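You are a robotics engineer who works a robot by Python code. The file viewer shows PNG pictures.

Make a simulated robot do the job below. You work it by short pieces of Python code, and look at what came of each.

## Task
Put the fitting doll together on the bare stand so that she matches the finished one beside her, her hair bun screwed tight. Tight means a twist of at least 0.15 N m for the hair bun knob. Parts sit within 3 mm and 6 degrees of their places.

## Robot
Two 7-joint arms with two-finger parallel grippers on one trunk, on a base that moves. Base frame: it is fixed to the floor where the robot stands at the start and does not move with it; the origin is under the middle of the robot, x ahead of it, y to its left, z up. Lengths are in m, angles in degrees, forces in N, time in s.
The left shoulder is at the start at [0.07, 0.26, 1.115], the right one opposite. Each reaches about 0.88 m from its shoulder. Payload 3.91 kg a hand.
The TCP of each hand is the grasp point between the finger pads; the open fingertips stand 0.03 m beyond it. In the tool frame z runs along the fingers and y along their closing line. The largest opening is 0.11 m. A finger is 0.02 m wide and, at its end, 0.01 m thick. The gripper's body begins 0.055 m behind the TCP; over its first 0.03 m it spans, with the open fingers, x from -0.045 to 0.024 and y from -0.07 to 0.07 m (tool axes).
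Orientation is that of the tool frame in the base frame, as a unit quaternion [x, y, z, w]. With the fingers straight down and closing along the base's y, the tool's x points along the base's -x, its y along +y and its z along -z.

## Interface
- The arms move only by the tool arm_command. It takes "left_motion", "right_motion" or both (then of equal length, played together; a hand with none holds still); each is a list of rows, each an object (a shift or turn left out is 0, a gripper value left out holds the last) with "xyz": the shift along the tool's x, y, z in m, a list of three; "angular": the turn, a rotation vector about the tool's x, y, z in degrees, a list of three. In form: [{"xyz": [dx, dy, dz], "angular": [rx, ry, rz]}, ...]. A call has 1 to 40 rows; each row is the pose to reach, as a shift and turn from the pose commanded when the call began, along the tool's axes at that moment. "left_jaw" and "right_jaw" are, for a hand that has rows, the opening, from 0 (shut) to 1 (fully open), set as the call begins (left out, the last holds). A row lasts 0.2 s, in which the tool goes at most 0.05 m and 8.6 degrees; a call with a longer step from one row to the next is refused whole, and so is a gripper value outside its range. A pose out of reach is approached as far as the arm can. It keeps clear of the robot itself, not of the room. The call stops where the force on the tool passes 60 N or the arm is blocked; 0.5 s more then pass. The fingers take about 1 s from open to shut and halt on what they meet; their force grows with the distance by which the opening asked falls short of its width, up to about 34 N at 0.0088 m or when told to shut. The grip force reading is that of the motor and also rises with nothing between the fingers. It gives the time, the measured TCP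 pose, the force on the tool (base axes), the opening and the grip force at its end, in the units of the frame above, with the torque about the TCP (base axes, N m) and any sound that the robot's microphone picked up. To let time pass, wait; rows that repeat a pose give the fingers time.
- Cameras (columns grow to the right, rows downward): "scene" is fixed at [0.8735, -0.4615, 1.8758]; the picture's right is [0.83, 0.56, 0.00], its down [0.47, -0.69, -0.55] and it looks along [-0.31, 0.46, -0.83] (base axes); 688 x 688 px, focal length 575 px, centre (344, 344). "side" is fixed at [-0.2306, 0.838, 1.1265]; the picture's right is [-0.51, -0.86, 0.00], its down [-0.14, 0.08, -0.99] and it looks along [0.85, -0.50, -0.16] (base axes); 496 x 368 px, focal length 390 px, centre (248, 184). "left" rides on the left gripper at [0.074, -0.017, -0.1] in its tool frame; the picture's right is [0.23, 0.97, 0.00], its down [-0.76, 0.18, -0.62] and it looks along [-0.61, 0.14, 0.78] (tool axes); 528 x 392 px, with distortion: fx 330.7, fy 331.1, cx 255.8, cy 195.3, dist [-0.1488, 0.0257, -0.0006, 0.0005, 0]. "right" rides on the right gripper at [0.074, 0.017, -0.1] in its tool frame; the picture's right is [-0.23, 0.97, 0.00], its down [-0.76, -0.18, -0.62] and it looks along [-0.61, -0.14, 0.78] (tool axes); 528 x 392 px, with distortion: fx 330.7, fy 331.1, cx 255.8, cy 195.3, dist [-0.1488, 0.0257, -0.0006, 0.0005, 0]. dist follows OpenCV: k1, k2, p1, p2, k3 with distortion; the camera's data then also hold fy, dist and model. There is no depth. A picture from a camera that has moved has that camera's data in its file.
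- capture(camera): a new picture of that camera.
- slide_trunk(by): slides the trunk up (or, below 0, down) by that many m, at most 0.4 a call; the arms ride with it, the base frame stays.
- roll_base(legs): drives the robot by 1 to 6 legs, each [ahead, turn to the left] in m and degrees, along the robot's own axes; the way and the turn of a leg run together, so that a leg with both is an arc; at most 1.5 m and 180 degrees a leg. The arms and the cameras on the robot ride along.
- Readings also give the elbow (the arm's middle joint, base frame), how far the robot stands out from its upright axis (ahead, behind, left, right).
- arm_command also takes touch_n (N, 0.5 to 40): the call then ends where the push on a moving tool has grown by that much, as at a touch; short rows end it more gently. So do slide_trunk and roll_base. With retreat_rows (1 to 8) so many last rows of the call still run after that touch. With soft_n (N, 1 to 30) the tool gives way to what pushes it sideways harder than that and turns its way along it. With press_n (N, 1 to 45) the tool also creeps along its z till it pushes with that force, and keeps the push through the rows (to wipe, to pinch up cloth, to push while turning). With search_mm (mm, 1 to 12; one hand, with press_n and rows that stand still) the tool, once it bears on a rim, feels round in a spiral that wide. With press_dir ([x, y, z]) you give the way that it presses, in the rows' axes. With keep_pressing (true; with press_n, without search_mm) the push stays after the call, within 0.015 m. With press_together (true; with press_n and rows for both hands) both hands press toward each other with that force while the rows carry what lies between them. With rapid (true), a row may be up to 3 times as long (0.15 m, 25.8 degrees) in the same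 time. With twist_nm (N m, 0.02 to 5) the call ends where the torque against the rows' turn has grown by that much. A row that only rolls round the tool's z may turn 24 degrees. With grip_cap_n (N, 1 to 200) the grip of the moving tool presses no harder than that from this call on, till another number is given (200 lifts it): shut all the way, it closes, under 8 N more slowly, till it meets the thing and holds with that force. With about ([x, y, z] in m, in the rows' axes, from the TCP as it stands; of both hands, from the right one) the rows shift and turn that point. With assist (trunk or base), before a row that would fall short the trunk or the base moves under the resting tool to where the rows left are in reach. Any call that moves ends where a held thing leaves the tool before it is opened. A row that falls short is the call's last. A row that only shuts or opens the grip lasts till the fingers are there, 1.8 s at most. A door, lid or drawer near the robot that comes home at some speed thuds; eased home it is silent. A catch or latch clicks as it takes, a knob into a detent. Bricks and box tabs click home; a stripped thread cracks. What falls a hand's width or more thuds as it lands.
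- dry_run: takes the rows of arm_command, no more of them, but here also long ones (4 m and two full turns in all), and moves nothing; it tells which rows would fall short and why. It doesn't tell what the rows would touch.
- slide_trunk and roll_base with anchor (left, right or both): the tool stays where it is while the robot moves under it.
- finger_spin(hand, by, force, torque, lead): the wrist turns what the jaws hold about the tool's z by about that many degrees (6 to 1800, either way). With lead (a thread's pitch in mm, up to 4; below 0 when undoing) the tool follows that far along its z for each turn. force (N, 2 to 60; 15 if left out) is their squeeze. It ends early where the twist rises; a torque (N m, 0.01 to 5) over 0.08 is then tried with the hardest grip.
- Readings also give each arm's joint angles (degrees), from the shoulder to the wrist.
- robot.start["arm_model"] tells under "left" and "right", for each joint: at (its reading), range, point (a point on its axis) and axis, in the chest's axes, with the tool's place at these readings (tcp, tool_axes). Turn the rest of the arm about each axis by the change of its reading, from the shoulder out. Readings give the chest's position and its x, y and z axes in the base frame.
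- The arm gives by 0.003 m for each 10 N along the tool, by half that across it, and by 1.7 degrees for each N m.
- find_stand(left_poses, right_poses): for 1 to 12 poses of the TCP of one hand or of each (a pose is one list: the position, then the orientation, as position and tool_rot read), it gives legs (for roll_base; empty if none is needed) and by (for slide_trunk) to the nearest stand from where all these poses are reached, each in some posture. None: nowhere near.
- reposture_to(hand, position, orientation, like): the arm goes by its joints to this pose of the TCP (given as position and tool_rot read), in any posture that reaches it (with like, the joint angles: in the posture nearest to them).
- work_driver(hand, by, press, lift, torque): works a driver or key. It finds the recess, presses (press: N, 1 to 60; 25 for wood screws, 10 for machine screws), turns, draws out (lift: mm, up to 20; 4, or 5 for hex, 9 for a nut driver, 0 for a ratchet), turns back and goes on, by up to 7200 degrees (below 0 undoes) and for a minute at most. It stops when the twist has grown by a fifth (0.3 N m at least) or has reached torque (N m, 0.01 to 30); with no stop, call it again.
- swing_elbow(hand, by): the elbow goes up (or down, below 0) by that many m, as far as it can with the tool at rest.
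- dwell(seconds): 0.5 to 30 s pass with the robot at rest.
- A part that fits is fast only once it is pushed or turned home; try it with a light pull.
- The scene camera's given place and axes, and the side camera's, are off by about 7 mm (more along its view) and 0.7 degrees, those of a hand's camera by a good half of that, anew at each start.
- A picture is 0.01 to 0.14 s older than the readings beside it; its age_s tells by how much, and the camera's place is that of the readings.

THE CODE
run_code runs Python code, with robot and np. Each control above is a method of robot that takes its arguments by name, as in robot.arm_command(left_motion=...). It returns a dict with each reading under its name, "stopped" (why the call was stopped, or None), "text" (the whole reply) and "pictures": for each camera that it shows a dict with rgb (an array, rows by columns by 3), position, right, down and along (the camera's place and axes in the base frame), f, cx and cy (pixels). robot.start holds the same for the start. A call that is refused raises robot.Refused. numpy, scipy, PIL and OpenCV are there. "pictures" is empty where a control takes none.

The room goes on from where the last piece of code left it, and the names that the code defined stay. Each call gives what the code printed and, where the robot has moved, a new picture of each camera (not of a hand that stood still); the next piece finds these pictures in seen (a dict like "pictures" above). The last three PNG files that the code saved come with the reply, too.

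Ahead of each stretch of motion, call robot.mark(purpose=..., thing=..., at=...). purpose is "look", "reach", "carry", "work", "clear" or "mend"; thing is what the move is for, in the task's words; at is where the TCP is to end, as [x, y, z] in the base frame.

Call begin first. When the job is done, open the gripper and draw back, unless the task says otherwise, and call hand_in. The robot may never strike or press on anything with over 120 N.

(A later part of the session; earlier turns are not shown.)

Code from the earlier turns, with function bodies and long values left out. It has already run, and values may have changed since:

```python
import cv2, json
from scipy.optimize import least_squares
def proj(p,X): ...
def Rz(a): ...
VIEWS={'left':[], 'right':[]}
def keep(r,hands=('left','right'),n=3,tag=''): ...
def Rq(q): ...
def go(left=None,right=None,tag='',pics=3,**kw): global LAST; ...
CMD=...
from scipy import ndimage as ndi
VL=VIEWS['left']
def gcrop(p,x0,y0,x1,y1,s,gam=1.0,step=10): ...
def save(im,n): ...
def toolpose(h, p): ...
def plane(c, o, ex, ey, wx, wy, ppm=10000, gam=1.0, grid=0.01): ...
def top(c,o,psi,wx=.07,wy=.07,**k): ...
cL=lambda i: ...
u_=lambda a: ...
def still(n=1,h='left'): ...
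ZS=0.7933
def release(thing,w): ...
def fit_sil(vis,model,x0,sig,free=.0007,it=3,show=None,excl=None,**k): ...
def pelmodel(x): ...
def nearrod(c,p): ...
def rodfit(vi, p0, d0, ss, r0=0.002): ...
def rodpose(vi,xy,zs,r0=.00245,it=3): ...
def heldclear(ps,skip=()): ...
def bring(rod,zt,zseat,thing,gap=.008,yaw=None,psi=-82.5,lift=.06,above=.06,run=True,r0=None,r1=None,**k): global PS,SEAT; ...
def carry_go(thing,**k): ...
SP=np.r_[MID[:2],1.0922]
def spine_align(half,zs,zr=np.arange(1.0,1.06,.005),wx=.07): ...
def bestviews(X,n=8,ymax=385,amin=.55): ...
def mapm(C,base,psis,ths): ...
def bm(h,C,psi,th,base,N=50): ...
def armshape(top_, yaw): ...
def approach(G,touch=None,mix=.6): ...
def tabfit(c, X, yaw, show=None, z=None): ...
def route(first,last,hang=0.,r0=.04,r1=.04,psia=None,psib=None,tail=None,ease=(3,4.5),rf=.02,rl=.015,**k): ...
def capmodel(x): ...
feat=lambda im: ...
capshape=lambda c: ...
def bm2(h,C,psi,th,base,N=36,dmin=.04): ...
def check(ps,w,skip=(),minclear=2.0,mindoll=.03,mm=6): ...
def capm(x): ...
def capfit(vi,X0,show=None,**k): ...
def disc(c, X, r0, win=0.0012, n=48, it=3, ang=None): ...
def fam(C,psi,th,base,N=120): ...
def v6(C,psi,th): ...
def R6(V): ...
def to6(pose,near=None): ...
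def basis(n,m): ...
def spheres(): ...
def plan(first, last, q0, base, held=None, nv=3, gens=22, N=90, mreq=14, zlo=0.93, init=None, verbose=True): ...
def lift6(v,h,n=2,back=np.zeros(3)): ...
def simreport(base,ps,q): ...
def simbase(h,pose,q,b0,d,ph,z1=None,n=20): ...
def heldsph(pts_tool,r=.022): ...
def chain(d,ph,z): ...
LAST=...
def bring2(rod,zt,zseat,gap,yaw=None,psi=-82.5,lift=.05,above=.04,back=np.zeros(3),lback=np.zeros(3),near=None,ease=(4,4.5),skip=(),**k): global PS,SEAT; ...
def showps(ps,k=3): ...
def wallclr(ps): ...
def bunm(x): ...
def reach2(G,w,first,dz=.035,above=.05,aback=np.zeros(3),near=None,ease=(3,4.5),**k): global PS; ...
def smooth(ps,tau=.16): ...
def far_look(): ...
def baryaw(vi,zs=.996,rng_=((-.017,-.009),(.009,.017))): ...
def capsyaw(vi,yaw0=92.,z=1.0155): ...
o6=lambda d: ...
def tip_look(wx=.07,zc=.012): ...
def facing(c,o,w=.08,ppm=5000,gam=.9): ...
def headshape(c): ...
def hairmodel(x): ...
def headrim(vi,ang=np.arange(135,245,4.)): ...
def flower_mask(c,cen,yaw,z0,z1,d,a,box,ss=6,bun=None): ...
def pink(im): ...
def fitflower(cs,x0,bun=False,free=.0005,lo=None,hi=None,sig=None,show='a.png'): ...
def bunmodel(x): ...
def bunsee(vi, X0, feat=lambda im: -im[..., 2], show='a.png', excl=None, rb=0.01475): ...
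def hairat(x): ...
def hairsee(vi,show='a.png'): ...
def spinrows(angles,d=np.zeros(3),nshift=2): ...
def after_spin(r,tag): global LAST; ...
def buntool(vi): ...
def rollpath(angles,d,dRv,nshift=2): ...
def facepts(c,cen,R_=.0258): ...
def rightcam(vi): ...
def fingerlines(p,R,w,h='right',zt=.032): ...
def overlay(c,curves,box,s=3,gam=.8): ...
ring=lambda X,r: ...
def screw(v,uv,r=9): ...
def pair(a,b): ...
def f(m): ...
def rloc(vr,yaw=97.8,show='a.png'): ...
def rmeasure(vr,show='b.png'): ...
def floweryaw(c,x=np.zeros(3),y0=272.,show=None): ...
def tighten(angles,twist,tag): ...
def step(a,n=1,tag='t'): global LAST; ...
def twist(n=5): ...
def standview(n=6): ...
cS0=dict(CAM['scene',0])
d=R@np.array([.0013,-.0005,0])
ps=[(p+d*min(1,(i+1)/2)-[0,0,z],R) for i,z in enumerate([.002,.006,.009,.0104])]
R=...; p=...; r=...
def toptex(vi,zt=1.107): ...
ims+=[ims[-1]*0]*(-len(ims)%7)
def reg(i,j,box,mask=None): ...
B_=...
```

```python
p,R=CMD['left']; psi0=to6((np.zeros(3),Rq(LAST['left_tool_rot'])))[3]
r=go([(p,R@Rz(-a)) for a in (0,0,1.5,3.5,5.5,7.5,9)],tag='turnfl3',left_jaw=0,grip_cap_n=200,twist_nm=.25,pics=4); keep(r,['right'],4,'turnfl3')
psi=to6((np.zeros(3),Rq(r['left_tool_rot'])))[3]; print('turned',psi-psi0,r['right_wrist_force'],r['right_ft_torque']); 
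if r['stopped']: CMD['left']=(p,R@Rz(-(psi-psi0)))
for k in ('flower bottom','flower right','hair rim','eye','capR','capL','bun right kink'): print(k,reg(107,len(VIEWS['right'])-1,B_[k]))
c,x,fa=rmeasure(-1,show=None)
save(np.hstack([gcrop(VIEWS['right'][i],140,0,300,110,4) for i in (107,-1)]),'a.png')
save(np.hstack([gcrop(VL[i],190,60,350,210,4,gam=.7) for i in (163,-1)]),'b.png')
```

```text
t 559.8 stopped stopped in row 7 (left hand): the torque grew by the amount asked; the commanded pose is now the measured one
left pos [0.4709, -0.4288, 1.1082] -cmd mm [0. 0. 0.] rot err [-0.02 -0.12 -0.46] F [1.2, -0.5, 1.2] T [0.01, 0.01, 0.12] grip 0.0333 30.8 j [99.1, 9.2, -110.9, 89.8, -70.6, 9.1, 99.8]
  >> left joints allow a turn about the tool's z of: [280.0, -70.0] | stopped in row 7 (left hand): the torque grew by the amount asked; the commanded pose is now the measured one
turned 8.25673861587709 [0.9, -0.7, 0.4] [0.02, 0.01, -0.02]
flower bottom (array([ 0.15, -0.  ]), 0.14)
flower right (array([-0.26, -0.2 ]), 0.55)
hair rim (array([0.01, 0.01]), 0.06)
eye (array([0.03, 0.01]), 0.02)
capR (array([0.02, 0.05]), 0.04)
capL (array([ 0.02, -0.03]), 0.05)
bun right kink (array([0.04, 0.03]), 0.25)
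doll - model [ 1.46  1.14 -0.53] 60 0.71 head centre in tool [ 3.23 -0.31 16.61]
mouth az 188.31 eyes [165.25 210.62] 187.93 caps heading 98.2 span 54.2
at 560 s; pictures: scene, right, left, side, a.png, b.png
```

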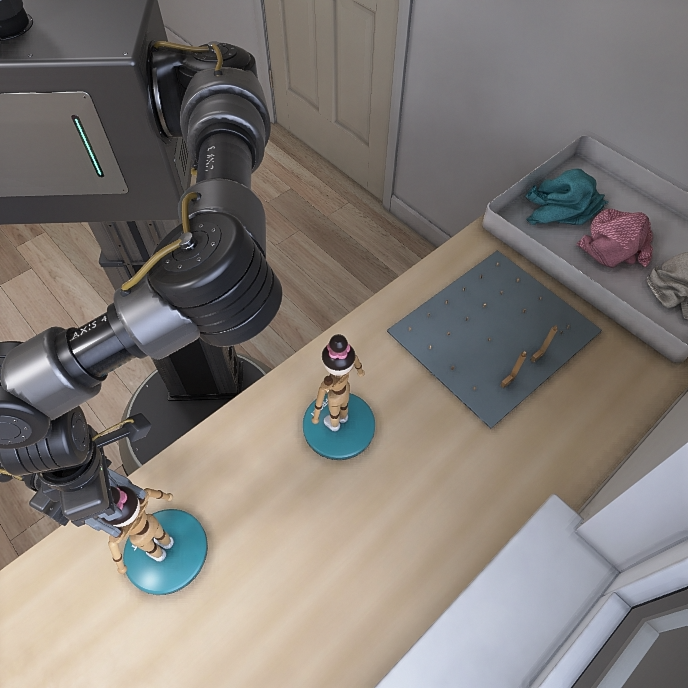

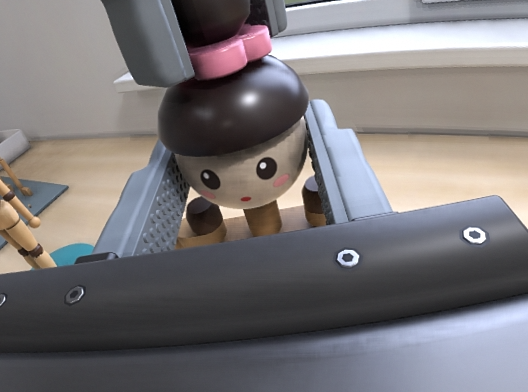

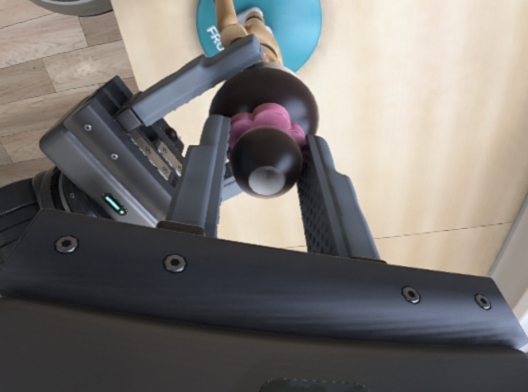

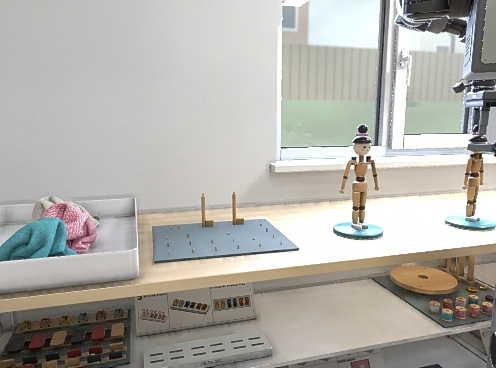

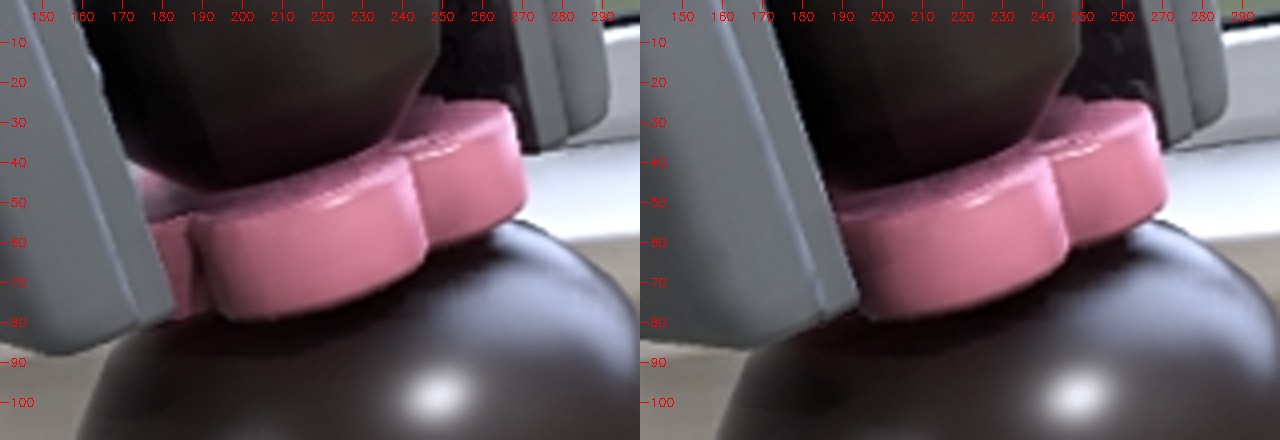

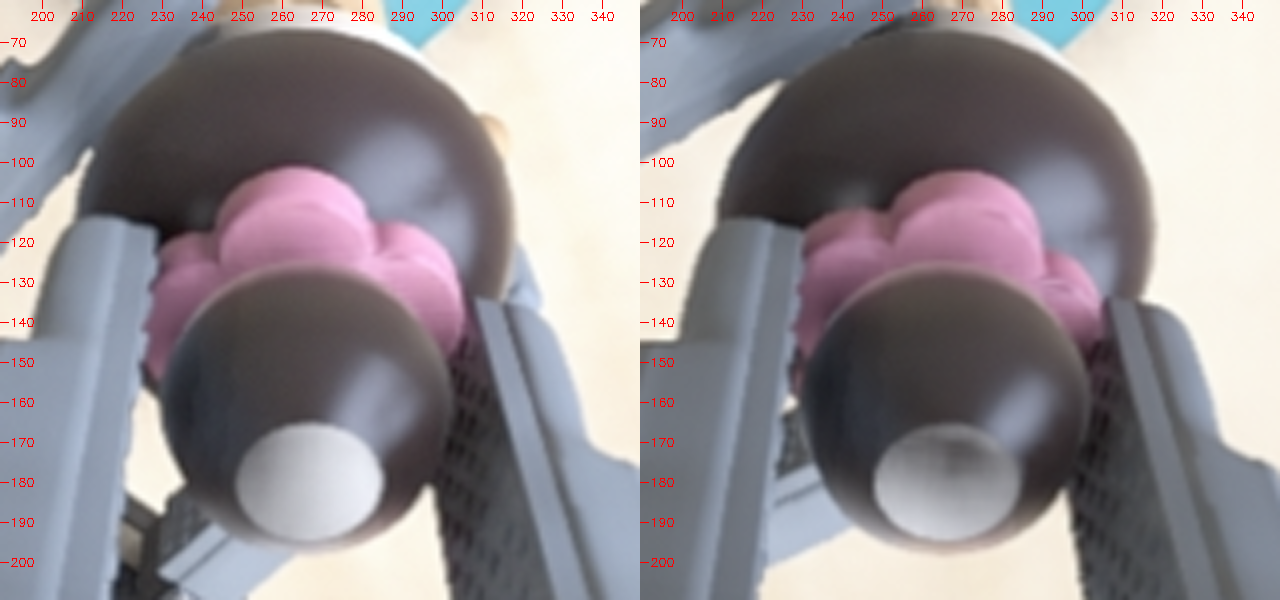

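```python
def buntilt(vi,show=None):
    p,R=toolpose('left',VL[vi]); c=cL(vi); best=None
    for dx in (-.0015,0,.0015):
        for dy in (-.0015,0,.0015):
            try: X,r_,e_,n_=disc(c,np.r_[SP[:2],1.1075]+[dx,dy,0],.007,win=.001,it=3,n=48)
            except Exception: continue
            s_=e_+abs(r_-.007)*300+(48-n_)*.01
            if best is None or s_<best[0]: best=(s_,X,r_)
    X=best[1]; Xh=None
    import io,contextlib
    with contextlib.redirect_stdout(io.StringIO()): Xh=hairsee(vi,show=None)
    print(vi,VL[vi]['tag'],'psi',to6((p,R))[3].round(),'top - hair axis',((X-Xh)[:2]*1000).round(2),'in tool',((R.T@np.r_[(X-Xh)[:2],0])[:2]*1000).round(2),'r',round(best[2]*1000,2))
for vi in (146,147,148,149,150,152,153,154,156,157,159,160,161,162,163,166): buntilt(vi)
ims=[]
for vr in (97,100,105):
    c,x=rloc(vr,show=None); o=np.r_[SP[:2],1.088]+x; v=o-c['position']; v[2]=0; v/=np.linalg.norm(v); ims.append(plane(c,o,np.cross(v,[0,0,1]),[0,0,1],.05,.035,ppm=8000,gam=.7,grid=.005))
save(np.hstack(ims),'a.png')
```

```text
146 setbun psi 100.0 top - hair axis [ 0.53 -1.7 ] in tool [-1.77  0.23] r 7.16
147 spin1 psi 156.0 top - hair axis [ 0.98 -0.49] in tool [-1.1  -0.04] r 7.08
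148 fs1 psi 155.0 top - hair axis [ 0.05 -0.44] in tool [-0.23 -0.38] r 7.02
149 back psi 76.0 top - hair axis [-0.16 -0.56] in tool [-0.58 -0.01] r 7.09
150 regrip psi 75.0 top - hair axis [-0.13 -0.6 ] in tool [-0.61  0.02] r 7.12
152 spin2b psi 159.0 top - hair axis [-0.45 -0.59] in tool [ 0.21 -0.71] r 6.99
153 prehold psi 49.0 top - hair axis [-0.1  -0.12] in tool [-0.16 -0.  ] r 6.99
154 athead psi 49.0 top - hair axis [-0.06 -0.03] in tool [-0.06 -0.03] r 7.01
156 facefront psi 49.0 top - hair axis [-0.11 -0.04] in tool [-0.1  -0.05] r 7.01
157 tight1 psi -151.0 top - hair axis [ 0.17 -0.27] in tool [-0.02 -0.32] r 6.92
159 t2 psi 174.0 top - hair axis [ 0.02 -0.28] in tool [-0.05 -0.28] r 6.93
160 tight2 psi 141.0 top - hair axis [-0.37 -0.36] in tool [ 0.06 -0.52] r 6.97
161 back2 psi 37.0 top - hair axis [ 0.35 -0.05] in tool [0.25 0.25] r 6.96
162 atflower psi 37.0 top - hair axis [0.27 0.04] in tool [0.24 0.13] r 6.96
163 gripfl psi 37.0 top - hair axis [ 0.37 -0.04] in tool [0.27 0.25] r 6.97
166 turnfl3 psi 55.0 top - hair axis [0.22 0.06] in tool [0.18 0.15] r 6.97
doll - model [0.9  0.92 0.53] 52 0.44 head centre in tool [ 5.22 -1.09 57.6 ]
doll - model [1.6  1.15 1.19] 58 0.45 head centre in tool [ 3.38 -0.22 16.35]
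doll - model [ 2.5   1.58 -0.29] 60 0.59 head centre in tool [ 3.3  -0.23 16.46]
at 560 s; pictures: a.png
```

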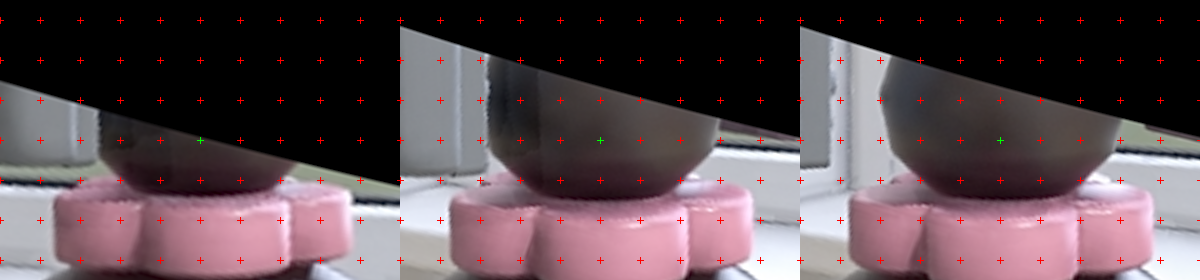

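```python
p,R=CMD['left']; robot.mark(purpose='mend',thing='hair bun',at=[float(x) for x in p+[0,0,.0083]])
ps=[(p+[0,0,z],R@Rz(a)) for z,a in ((0,0),(0,0),(.003,3),(.007,10),(.0083,18),(.0083,29),(.0083,35))]
r=go(ps,tag='upbun',left_jaw=.044/.11,pics=3); hairsee(len(VL)-1,show=None); print('flower',floweryaw(cL(len(VL)-1),y0=271.,show=None)); keep(r,['right'],4,'upbun'); buntilt(len(VL)-1)
```

```text
t 562.0 stopped None
left pos [0.4715, -0.4277, 1.118] -cmd mm [-0.2 -0.1 -1.5] rot err [ 0.31 -0.02 -0.08] F [-0.3, 0.0, 0.3] T [0.0, -0.02, 0.03] grip 0.0444 0.1 j [102.1, 8.6, -114.2, 90.6, -67.6, 11.9, 65.8]
  >> left joints allow a turn about the tool's z of: [250.0, -110.0]
fit [ 0.4702 -0.4266 -0.0002] +- [0.0001 0.0001 0.0001] offs [-0.  0.] n [38] med 0.36
hair-SP [-0.18  1.63] bun bottom - hair (side, back) [-0.68  0.47] tool axis - hair [-0.42  0.72]
[  0.4702  -0.4274 268.5339   1.0741   1.0811   0.0101   0.0094   1.0964   0.0159] offs [-0.6  0.2] cost 565.3
flower 268.5338713445651
167 upbun psi 20.0 top - hair axis [-0.05 -0.51] in tool [-0.22  0.46] r 7.01
at 562 s; pictures: scene, right, left, side
```

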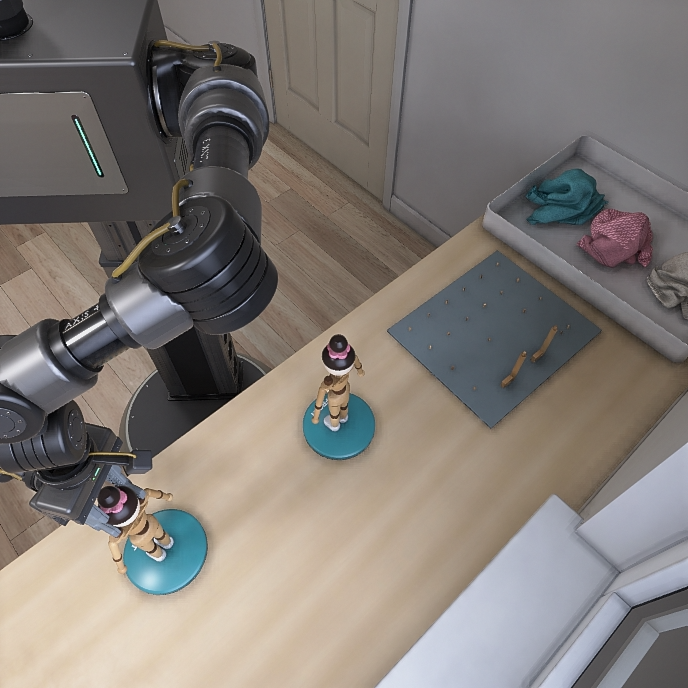

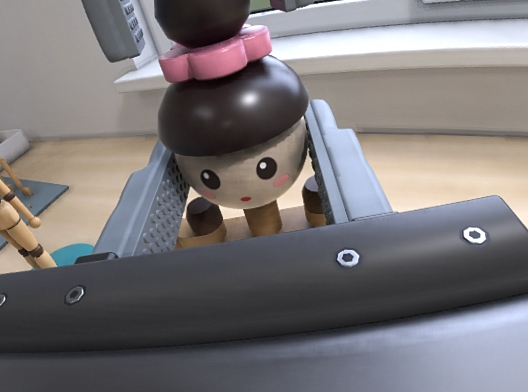

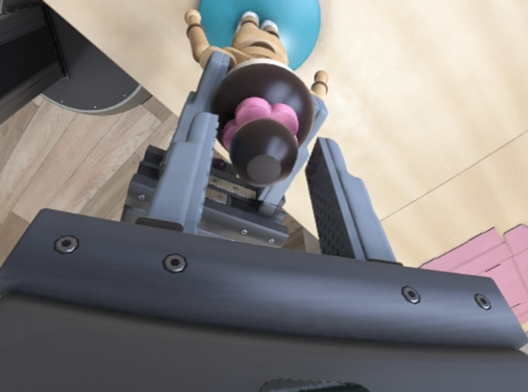

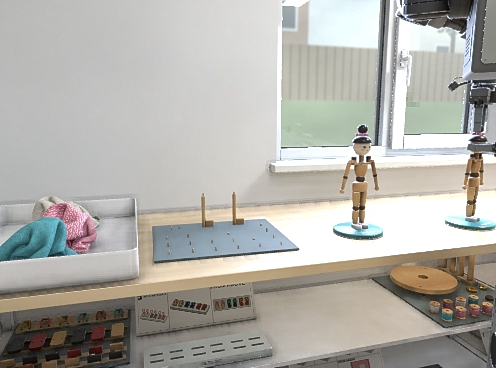

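```python
p,R=CMD['left']; d=-.0005*u_(7.5)+.0003*u_(97.5)
r=go([(p+d-[0,0,.0005],R)]*3,tag='regrip',left_jaw=0,grip_cap_n=200,pics=0); print(r['right_wrist_force'])
if r['left_grip_width']<.031 and np.hypot(*r['left_wrist_force'][:2])<6:
    p,R=CMD['left']; n0=len(VIEWS['right'])-1
    r=go([(p,R@Rz(-a)) for a in np.cumsum([3,6,8,8,8,8,8,6])],tag='loosen',pics=3); keep(r,['right'],4,'loosen'); print(r['right_wrist_force'],r['right_ft_torque'],[l for l in r['text'].split('\n') if 'sound' in l or 'heard' in l])
    for k in ('flower bottom','flower right','hair rim','eye','capR','capL','bun right kink'): print(k,reg(n0,n0+1,B_[k]))
    c,x,fa=rmeasure(-1,show=None)
    save(np.hstack([gcrop(VIEWS['right'][i],140,0,300,110,4) for i in (n0,-1)]),'a.png')
```

```text
t 563.1 stopped None
left pos [0.4701, -0.4271, 1.1166] -cmd mm [-1.1  0.2 -2.4] rot err [ 0.19 -0.04 -0.08] F [1.0, -2.2, 1.3] T [-0.03, 0.0, 0.01] grip 0.0288 34.2 j [102.0, 8.6, -114.1, 90.9, -67.6, 11.6, 66.0]
  >> left joints allow a turn about the tool's z of: [250.0, -110.0]
[0.1, -1.2, 2.7]
t 565.1 stopped None
left pos [0.4702, -0.4275, 1.1168] -cmd mm [-1.  -0.2 -2.2] rot err [ 0.08 -0.06  0.15] F [3.1, -1.1, 0.1] T [0.03, -0.08, -0.01] grip 0.0288 34.3 j [99.6, 9.4, -110.1, 90.1, -71.5, 9.4, 119.8]
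  >> left joints allow a turn about the tool's z of: [300.0, -50.0]
[-0.9, -0.3, 1.8] [-0.02, -0.08, 0.0] []
flower bottom (array([ 0.54, -0.01]), 0.2)
flower right (array([-0.13, -0.05]), 0.28)
hair rim (array([-0.04,  0.12]), 0.1)
eye (array([-0.03,  0.08]), 0.03)
capR (array([-0.  ,  0.04]), 0.03)
capL (array([-0.01, -0.06]), 0.06)
bun right kink (array([-1.31,  0.61]), 0.52)
doll - model [ 1.86  2.   -0.04] 60 0.61 head centre in tool [ 3.25 -0.25 16.42]
mouth az 188.54 eyes [165.5  210.81] 188.16 caps heading 98.42 span 54.9
at 565 s; pictures: scene, left, side, a.png
```

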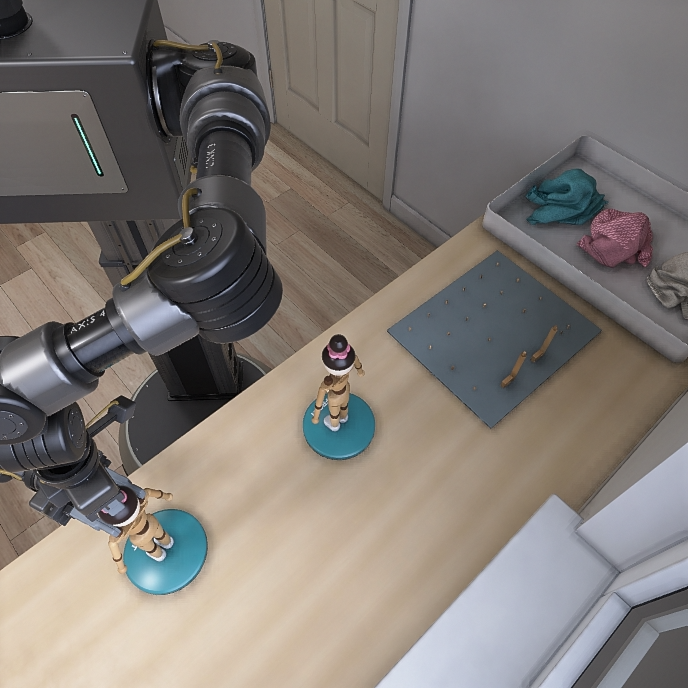

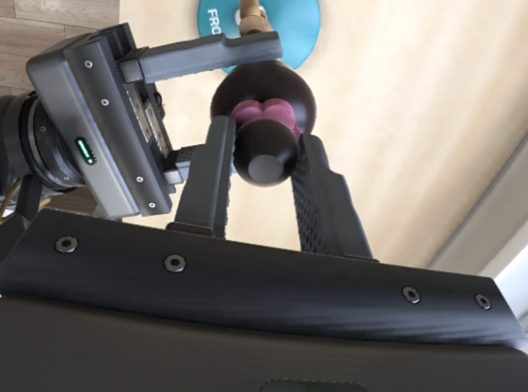

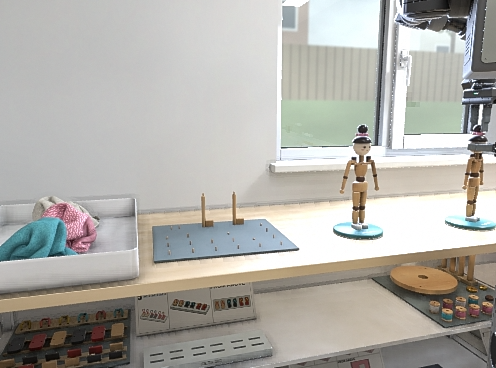

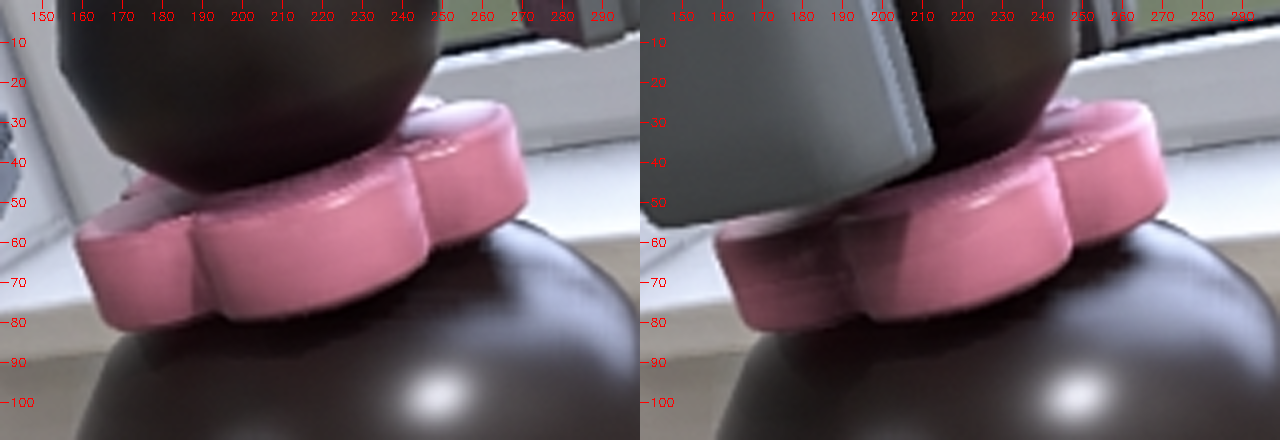

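```python
p,R=CMD['left']; psi0=to6((np.zeros(3),Rq(LAST['left_tool_rot'])))[3]; n0=len(VIEWS['right'])-1
r=go([(p,R@Rz(-a)) for a in (3,8,13,18,22)],tag='loosen2',twist_nm=.06,pics=3); keep(r,['right'],4,'loosen2')
psi=to6((np.zeros(3),Rq(r['left_tool_rot'])))[3]; print('turned',psi-psi0,r['right_wrist_force'],r['right_ft_torque'])
if r['stopped']: CMD['left']=(p,R@Rz(-(psi-psi0)))
B_['petal edge']=(238,38,252,62)
for k in ('flower bottom','petal edge','flower right','hair rim','eye','capR','capL'): print(k,reg(n0,n0+1,B_[k]))
print([(j,VIEWS['right'][j]['tag'],reg(100,j,B_['petal edge'])[0]) for j in range(101,n0+2)])
```

```text
t 566.5 stopped None
left pos [0.4701, -0.4274, 1.1169] -cmd mm [-1.1 -0.1 -2.1] rot err [ 0.   -0.15  0.24] F [2.7, -1.3, 1.5] T [-0.03, -0.01, -0.08] grip 0.0288 33.6 j [100.0, 9.2, -110.8, 90.3, -70.9, 9.6, 142.1]
  >> left joints allow a turn about the tool's z of: [330.0, -30.0]
turned 22.086114833458993 [-0.4, 0.0, 2.3] [0.05, -0.04, 0.05]
flower bottom (array([0.32, 0.01]), 0.16)
petal edge (array([ 0.56, -0.2 ]), 0.2)
flower right (array([ 0.01, -0.04]), 0.22)
hair rim (array([0., 0.]), 0.05)
eye (array([ 0., -0.]), 0.01)
capR (array([-0.03,  0.04]), 0.07)
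capL (array([-0.02,  0.12]), 0.08)
[(101, 'tight1', array([-1.21,  0.76])), (102, 't1', array([-1.37,  0.77])), (103, 't2', array([-2.75,  1.98])), (104, 'tight2', array([-3.09,  2.49])), (105, 'back2', array([-3.46,  1.69])), (106, 'gripfl', array([-3.51,  1.44])), (107, 'turnfl', array([-3.38,  1.44])), (108, 'turnfl3', array([-3.09,  1.25])), (109, 'upbun', array([-2.9 ,  1.43])), (110, 'loosen', array([-2.36,  1.2 ])), (111, 'loosen2', array([-1.8,  0.9]))]
at 567 s; pictures: scene, right, left, side
```

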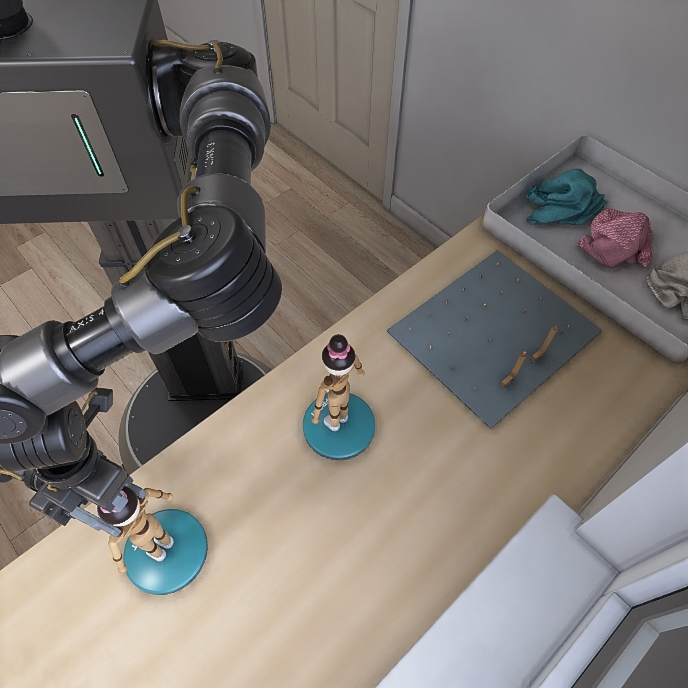

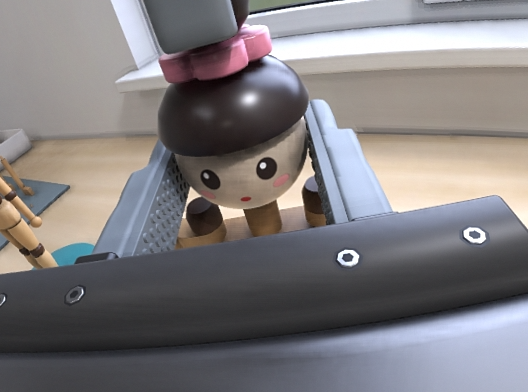

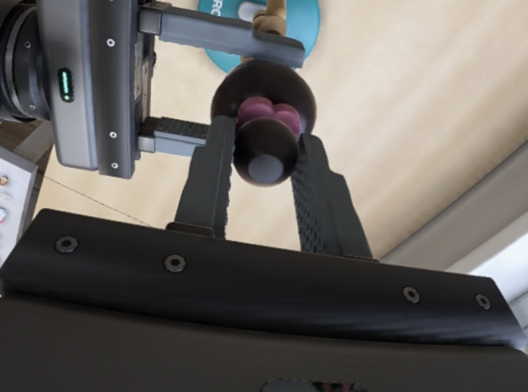

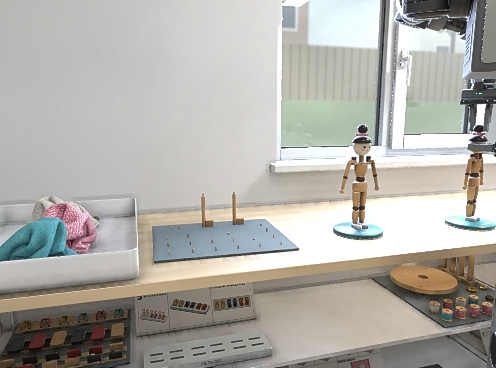

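```python
p,R=CMD['left']; n0=len(VIEWS['right'])-1
ps=[(p,R@Rz(-a)) for a in np.linspace(0,18,31)[1:]]
r=go(ps,tag='loosen3',pics=3); keep(r,['right'],4,'loosen3'); print(r['right_wrist_force'],r['right_ft_torque'])
for k in ('flower bottom','petal edge','flower right','hair rim','eye','capR','capL'): print(k,reg(100,n0+1,B_[k]))
print('flower',floweryaw(cL(len(VL)-1),y0=276.,show='c.png')); c,x,fa=rmeasure(-1,show=None)
```

```text
t 572.9 stopped None
left pos [0.4698, -0.427, 1.117] -cmd mm [-1.4  0.3 -2. ] rot err [-0.14 -0.2   0.27] F [3.8, -2.1, 1.7] T [-0.12, 0.07, -0.06] grip 0.0288 34.3 j [98.8, 9.7, -108.8, 90.1, -72.6, 8.4, 159.4]
  >> left joints allow a turn about the tool's z of: [340.0, -10.0]
[-1.6, 0.1, 1.8] [0.02, -0.04, 0.04]
flower bottom (array([0.29, 0.29]), 0.2)
petal edge (array([0.41, 0.61]), 0.46)
flower right (array([0.51, 0.22]), 0.57)
hair rim (array([ 0.03, -0.19]), 0.14)
eye (array([-0.07, -0.2 ]), 0.08)
capR (array([0.07, 0.25]), 0.12)
capL (array([-0.25, -0.46]), 0.2)
[  0.4667  -0.4352 240.5271   1.0507   1.0911   0.019    0.0247   1.0925  -0.0002] offs [ 7.9 -4.3] cost 7150.7
flower 240.52711959968195
doll - model [ 1.21  2.43 -0.21] 59 0.62 head centre in tool [ 3.16 -0.28 16.39]
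mouth az 188.66 eyes [165.6  210.88] 188.24 caps heading 98.52 span 54.0
at 573 s; pictures: scene, left, side, c.png
```

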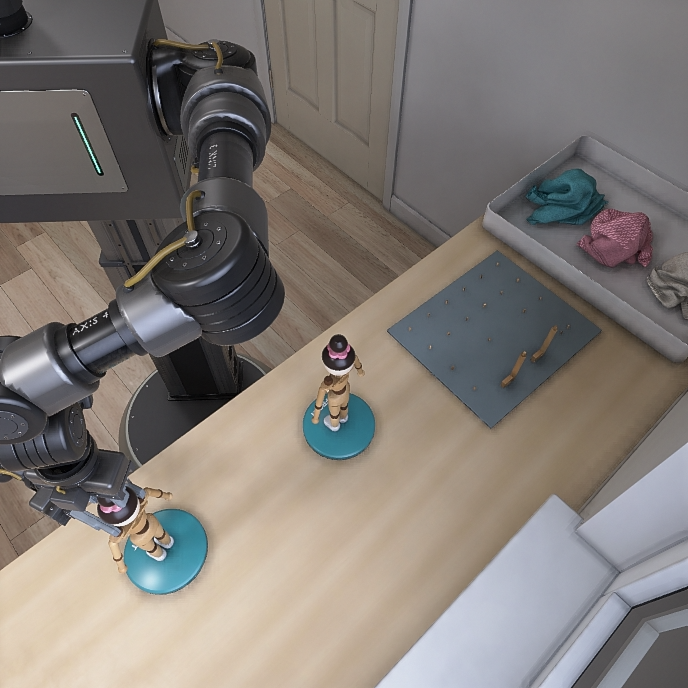

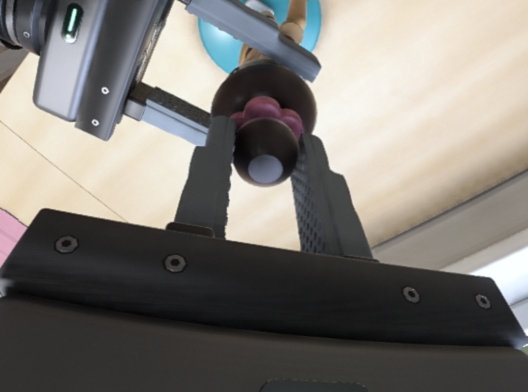

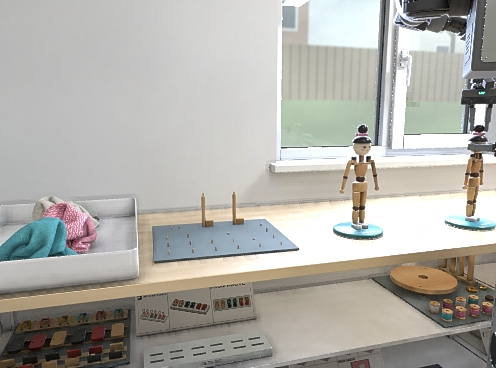

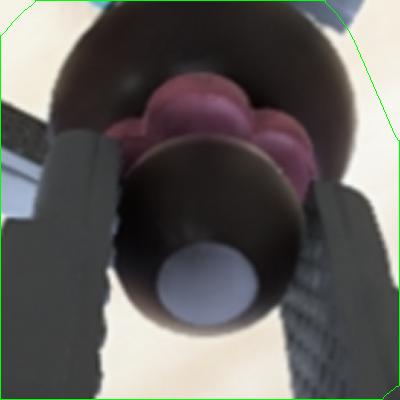

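```python
p,R=CMD['left']; d=np.array([.0004,-.0003,0])
ps=[(p+d*min(1,(i+1)/3),R@Rz(-a)) for i,a in enumerate(np.linspace(0,7,18)[1:])]
r=go(ps,tag='loosen4',pics=0); keep(r,['right'],4,'loosen4'); print(r['right_wrist_force'],r['right_ft_torque'])
def fl():
    n=len(VIEWS['right'])-1; print({k:reg(100,n,B_[k])[0].tolist() for k in ('flower bottom','petal edge','hair rim','eye','capR')})
fl()
def stroke(angles,twist,tag):
    p,R=CMD['left']; psi0=to6((np.zeros(3),Rq(LAST['left_tool_rot'])))[3]; t0=LAST['time_s']
    r=go([(p,R@Rz(a)) for a in angles],tag=tag,pics=3,**({'twist_nm':twist} if twist else {})); keep(r,['right'],4,tag)
    psi=to6((np.zeros(3),Rq(r['left_tool_rot'])))[3]; tu=(psi0-psi+20)%360-20; print('turned',round(tu,1),'in',round(r['time_s']-t0,1),'right F',r['right_wrist_force'],'T',r['right_ft_torque'],[l for l in r['text'].split('\n') if 'sound' in l or 'heard' in l])
    if r['stopped']: CMD['left']=(p,R@Rz(tu))
    fl(); return r
robot.mark(purpose='work',thing='hair bun',at=[float(x) for x in CMD['left'][0]])
r=stroke(np.cumsum([8,16]+[22]*10+[18,10]),.24,'tight3'); c,x,fa=rmeasure(-1,show=None); cS=standview()
save(np.hstack([top(c_,np.r_[SP[:2],ZS],90,.17,.17,ppm=3200,grid=None) for c_ in (cS0,cS)]),'b.png')
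save(np.hstack([gcrop(VIEWS['right'][i],140,0,300,110,4) for i in (100,-1)]),'a.png')
```

```text
t 576.4 stopped None
left pos [0.4711, -0.4285, 1.1166] -cmd mm [-0.5 -0.9 -2.4] rot err [ 0.28 -0.18 -0.05] F [2.1, 1.3, 0.6] T [0.04, 0.01, -0.11] grip 0.0288 33.7 j [98.1, 9.7, -107.8, 89.3, -73.8, 8.2, 165.4]
  >> left joints allow a turn about the tool's z of: [350.0, -10.0]
[0.6, -0.6, 0.9] [0.05, 0.01, 0.06]
{'flower bottom': [1.35, -0.26], 'petal edge': [1.68, 0.77], 'hair rim': [0.0, -0.29], 'eye': [-0.05, -0.28], 'capR': [0.04, 0.19]}
t 578.8 stopped stopped in row 8 (left hand): the torque grew by the amount asked; the commanded pose is now the measured one
left pos [0.4696, -0.4283, 1.1172] -cmd mm [0. 0. 0.] rot err [0. 0. 0.] F [-3.1, 0.5, -0.5] T [0.1, 0.03, -0.13] grip 0.0289 34.3 j [107.9, 5.2, -125.6, 92.5, -55.6, 16.6, 45.6]
  >> left joints allow a turn about the tool's z of: [230.0, -130.0] | stopped in row 8 (left hand): the torque grew by the amount asked; the commanded pose is now the measured one
turned 127.0 in 2.4 right F [1.6, -1.3, -0.2] T [0.03, 0.02, 0.04] []
{'flower bottom': [1.1, -0.37], 'petal edge': [1.09, 0.96], 'hair rim': [-0.14, -0.35], 'eye': [-0.31, -0.31], 'capR': [0.13, 0.34]}
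doll - model [ 0.97  0.71 -0.21] 60 0.55 head centre in tool [ 3.32 -0.15 16.36]
mouth az 187.74 eyes [164.71 210.04] 187.38 caps heading 97.58 span 54.0
at 579 s; pictures: scene, right, left, side, b.png, a.png
```

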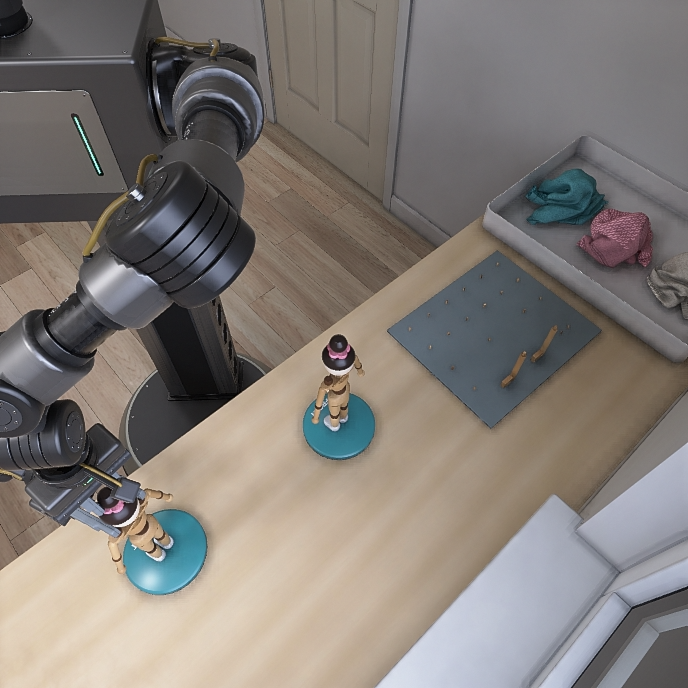

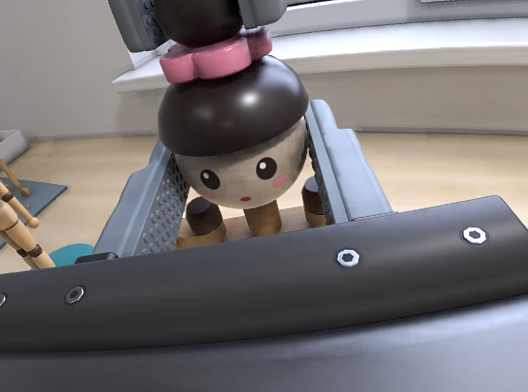

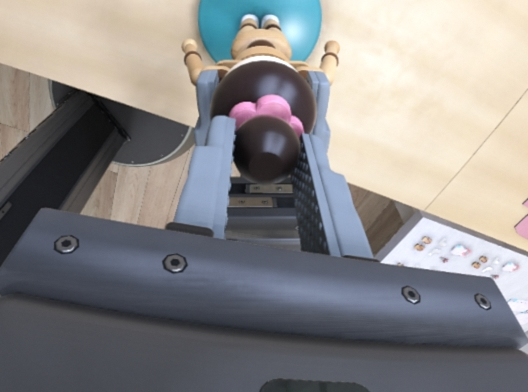

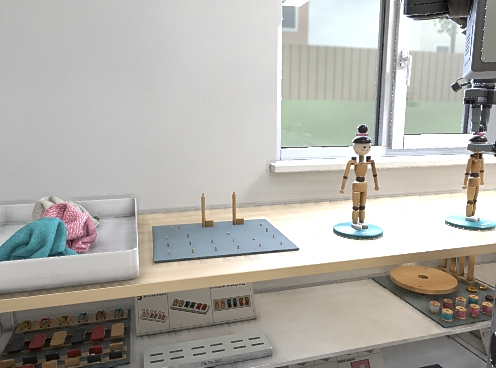

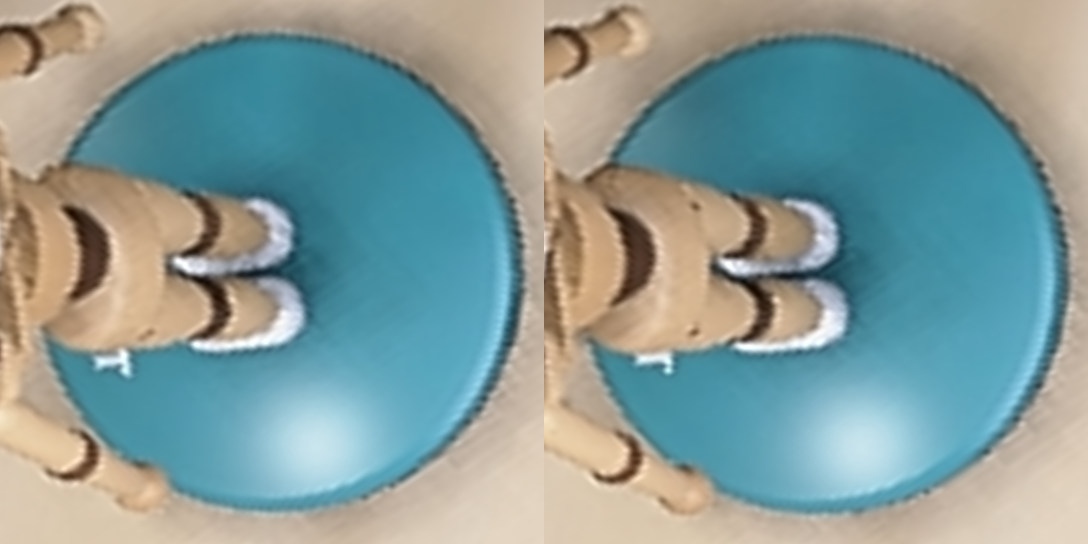

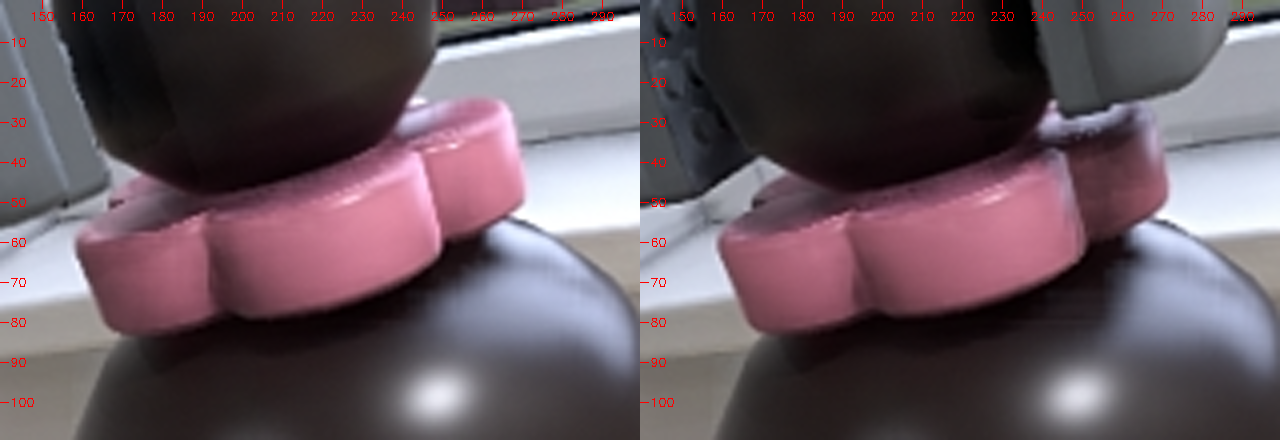

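```python
def stroke(angles,twist,tag,d=np.zeros(3)):
    p,R=CMD['left']; psi0=to6((np.zeros(3),Rq(LAST['left_tool_rot'])))[3]; t0=LAST['time_s']; p=p+d
    r=go([(p,R@Rz(a)) for a in angles],tag=tag,pics=3,**({'twist_nm':twist} if twist else {})); keep(r,['right'],4,tag)
    psi=to6((np.zeros(3),Rq(r['left_tool_rot'])))[3]; tu=(psi0-psi+20)%360-20; print('turned',round(tu,1),'in',round(r['time_s']-t0,1),'right F',r['right_wrist_force'],'T',r['right_ft_torque'],[l for l in r['text'].split('\n') if 'sound' in l or 'heard' in l])
    if r['stopped']: CMD['left']=(p,R@Rz(tu))
    fl(); return r
r=stroke(np.cumsum([6,13]+[16]*8+[10]),.39,'tight4',d=np.array([-.0005,0.0001,-.0002])); c,x,fa=rmeasure(-1,show=None); cS=standview()
save(np.hstack([top(c_,np.r_[SP[:2],ZS],90,.17,.17,ppm=3200,grid=None) for c_ in (cS0,cS)]),'b.png')
save(np.hstack([gcrop(VIEWS['right'][i],140,0,300,110,4) for i in (105,-1)]),'a.png')
for vi in (len(VL)-2,len(VL)-1): buntilt(vi)
```

```text
t 580.0 stopped stopped in row 4 (left hand): the torque grew by the amount asked; the commanded pose is now the measured one
left pos [0.4691, -0.4281, 1.1163] -cmd mm [0. 0. 0.] rot err [0. 0. 0.] F [0.4, 1.2, 0.7] T [-0.07, 0.06, -0.09] grip 0.0295 34.2 j [108.8, 4.5, -127.6, 92.8, -53.5, 17.4, 17.1]
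  >> left joints allow a turn about the tool's z of: [200.0, -160.0] | stopped in row 4 (left hand): the torque grew by the amount asked; the commanded pose is now the measured one
turned 29.4 in 1.2 right F [-0.4, -1.3, 0.4] T [0.01, -0.01, 0.05] []
{'flower bottom': [1.44, -0.27], 'petal edge': [1.36, 1.46], 'hair rim': [-0.11, -0.31], 'eye': [-0.31, -0.28], 'capR': [0.17, 0.38]}
doll - model [ 0.83  0.6  -0.22] 60 0.56 head centre in tool [ 3.35 -0.15 16.26]
mouth az 187.76 eyes [164.77 210.04] 187.41 caps heading 97.21 span 54.4
171 tight3 psi -5.0 top - hair axis [-0.56 -0.32] in tool [-0.53  0.37] r 7.01
172 tight4 psi -35.0 top - hair axis [ 0.36 -0.44] in tool [0.54 0.16] r 6.96
at 580 s; pictures: scene, right, left, side, b.png, a.png
```

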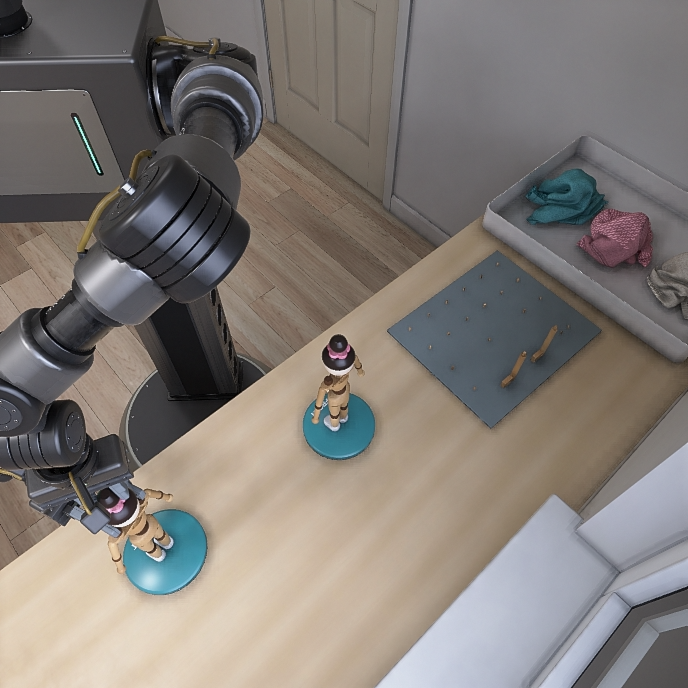

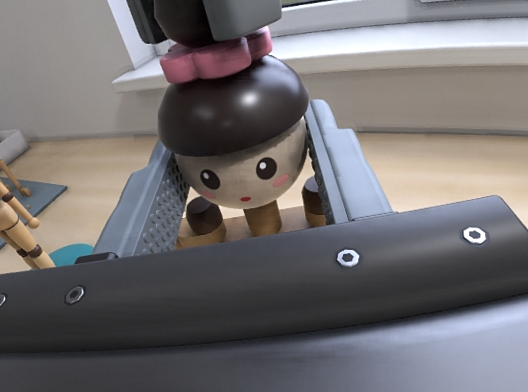

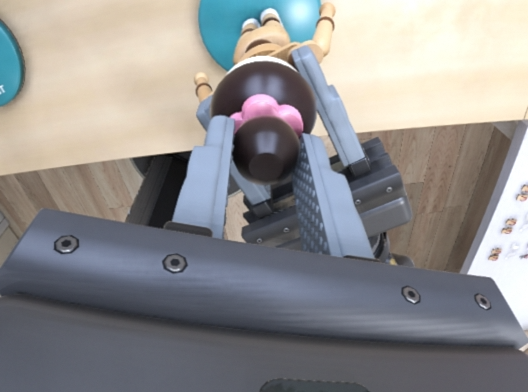

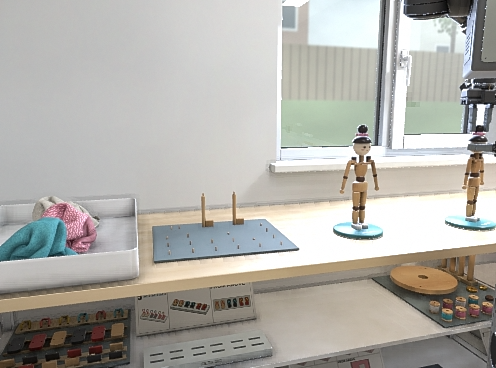

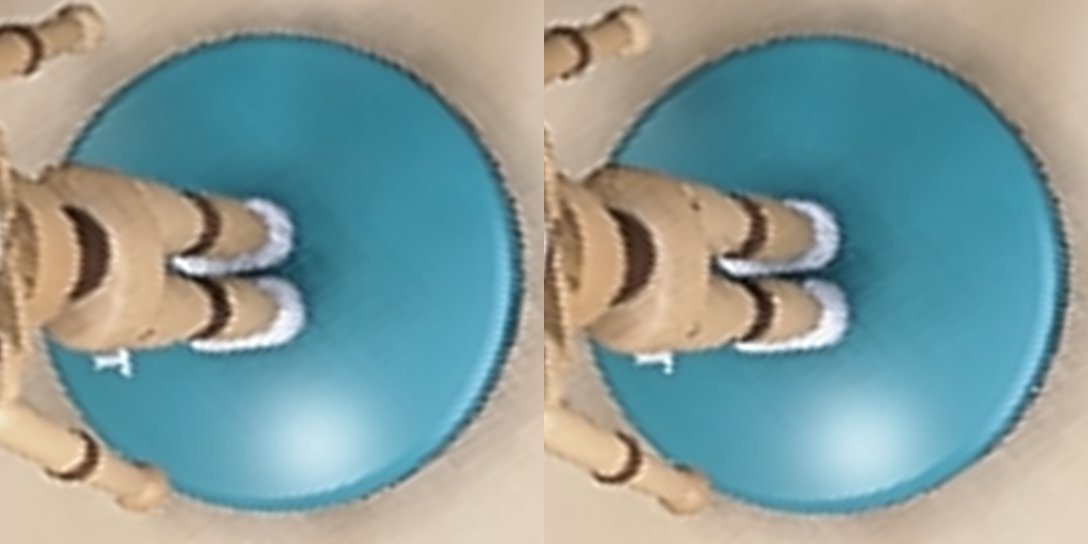

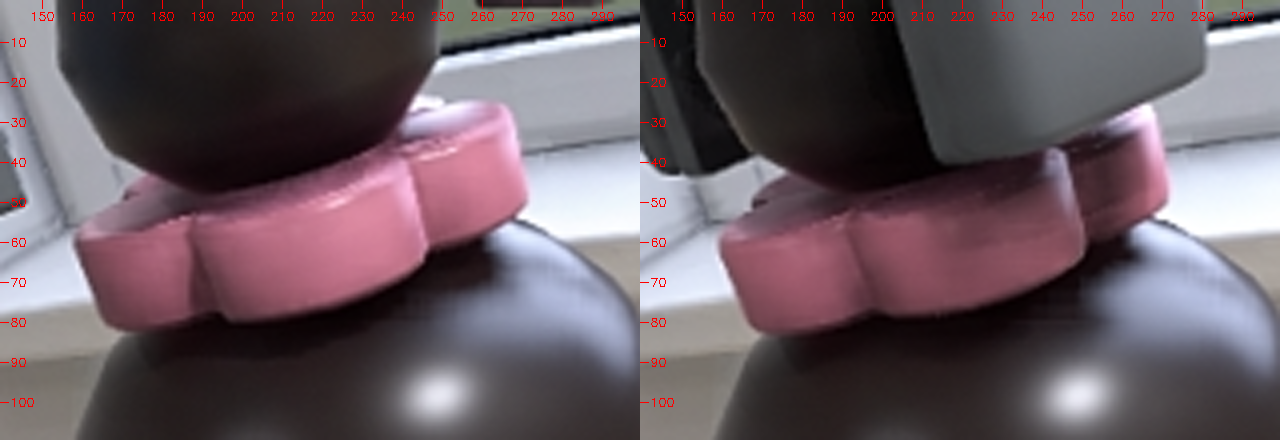

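```python
r=stroke(np.cumsum([1]+[2]*14),.33,'tight5'); c,x,fa=rmeasure(-1,show=None); cS=standview()
save(np.hstack([top(c_,np.r_[SP[:2],ZS],90,.17,.17,ppm=3200,grid=None) for c_ in (cS0,cS)]),'b.png')
print(r['text'][-400:])
```

```text
t 581.9 stopped stopped in row 8 (left hand): the torque grew by the amount asked; the commanded pose is now the measured one
left pos [0.47, -0.4282, 1.1169] -cmd mm [0. 0. 0.] rot err [0. 0. 0.] F [-0.6, -0.6, 0.3] T [-0.01, -0.01, -0.09] grip 0.0299 34.2 j [107.6, 5.2, -125.7, 92.4, -55.6, 16.4, 6.5]
  >> left joints allow a turn about the tool's z of: [190.0, -170.0] | stopped in row 8 (left hand): the torque grew by the amount asked; the commanded pose is now the measured one
turned 9.6 in 1.9 right F [0.9, -0.6, 1.4] T [0.0, 0.0, 0.02] []
{'flower bottom': [0.94, -0.16], 'petal edge': [0.98, 1.5], 'hair rim': [-0.14, -0.35], 'eye': [-0.33, -0.31], 'capR': [0.18, 0.37]}
doll - model [ 0.98  0.73 -0.22] 60 0.5 head centre in tool [ 3.34 -0.17 16.3 ]
mouth az 187.77 eyes [164.76 210.04] 187.4 caps heading 97.17 span 54.4
 tool's z of: [190.0, -170.0]
trunk travel left (down, up): [-0.912, 0.028]
robot x, y, heading: [0.0885, -0.0445, -54.2]
stands out: [0.632, 0.284, 0.34, 0.428]
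chest position: [0.0872, -0.045, 1.4013]
chest axes: [[0.5864, -0.8101, -0.0001], [0.8101, 0.5864, 0.0], [0.0001, -0.0001, 1.0]]
stopped in row 8 (left hand): the torque grew by the amount asked; the commanded pose is now the measured one
at 582 s; pictures: scene, right, left, side, b.png
```

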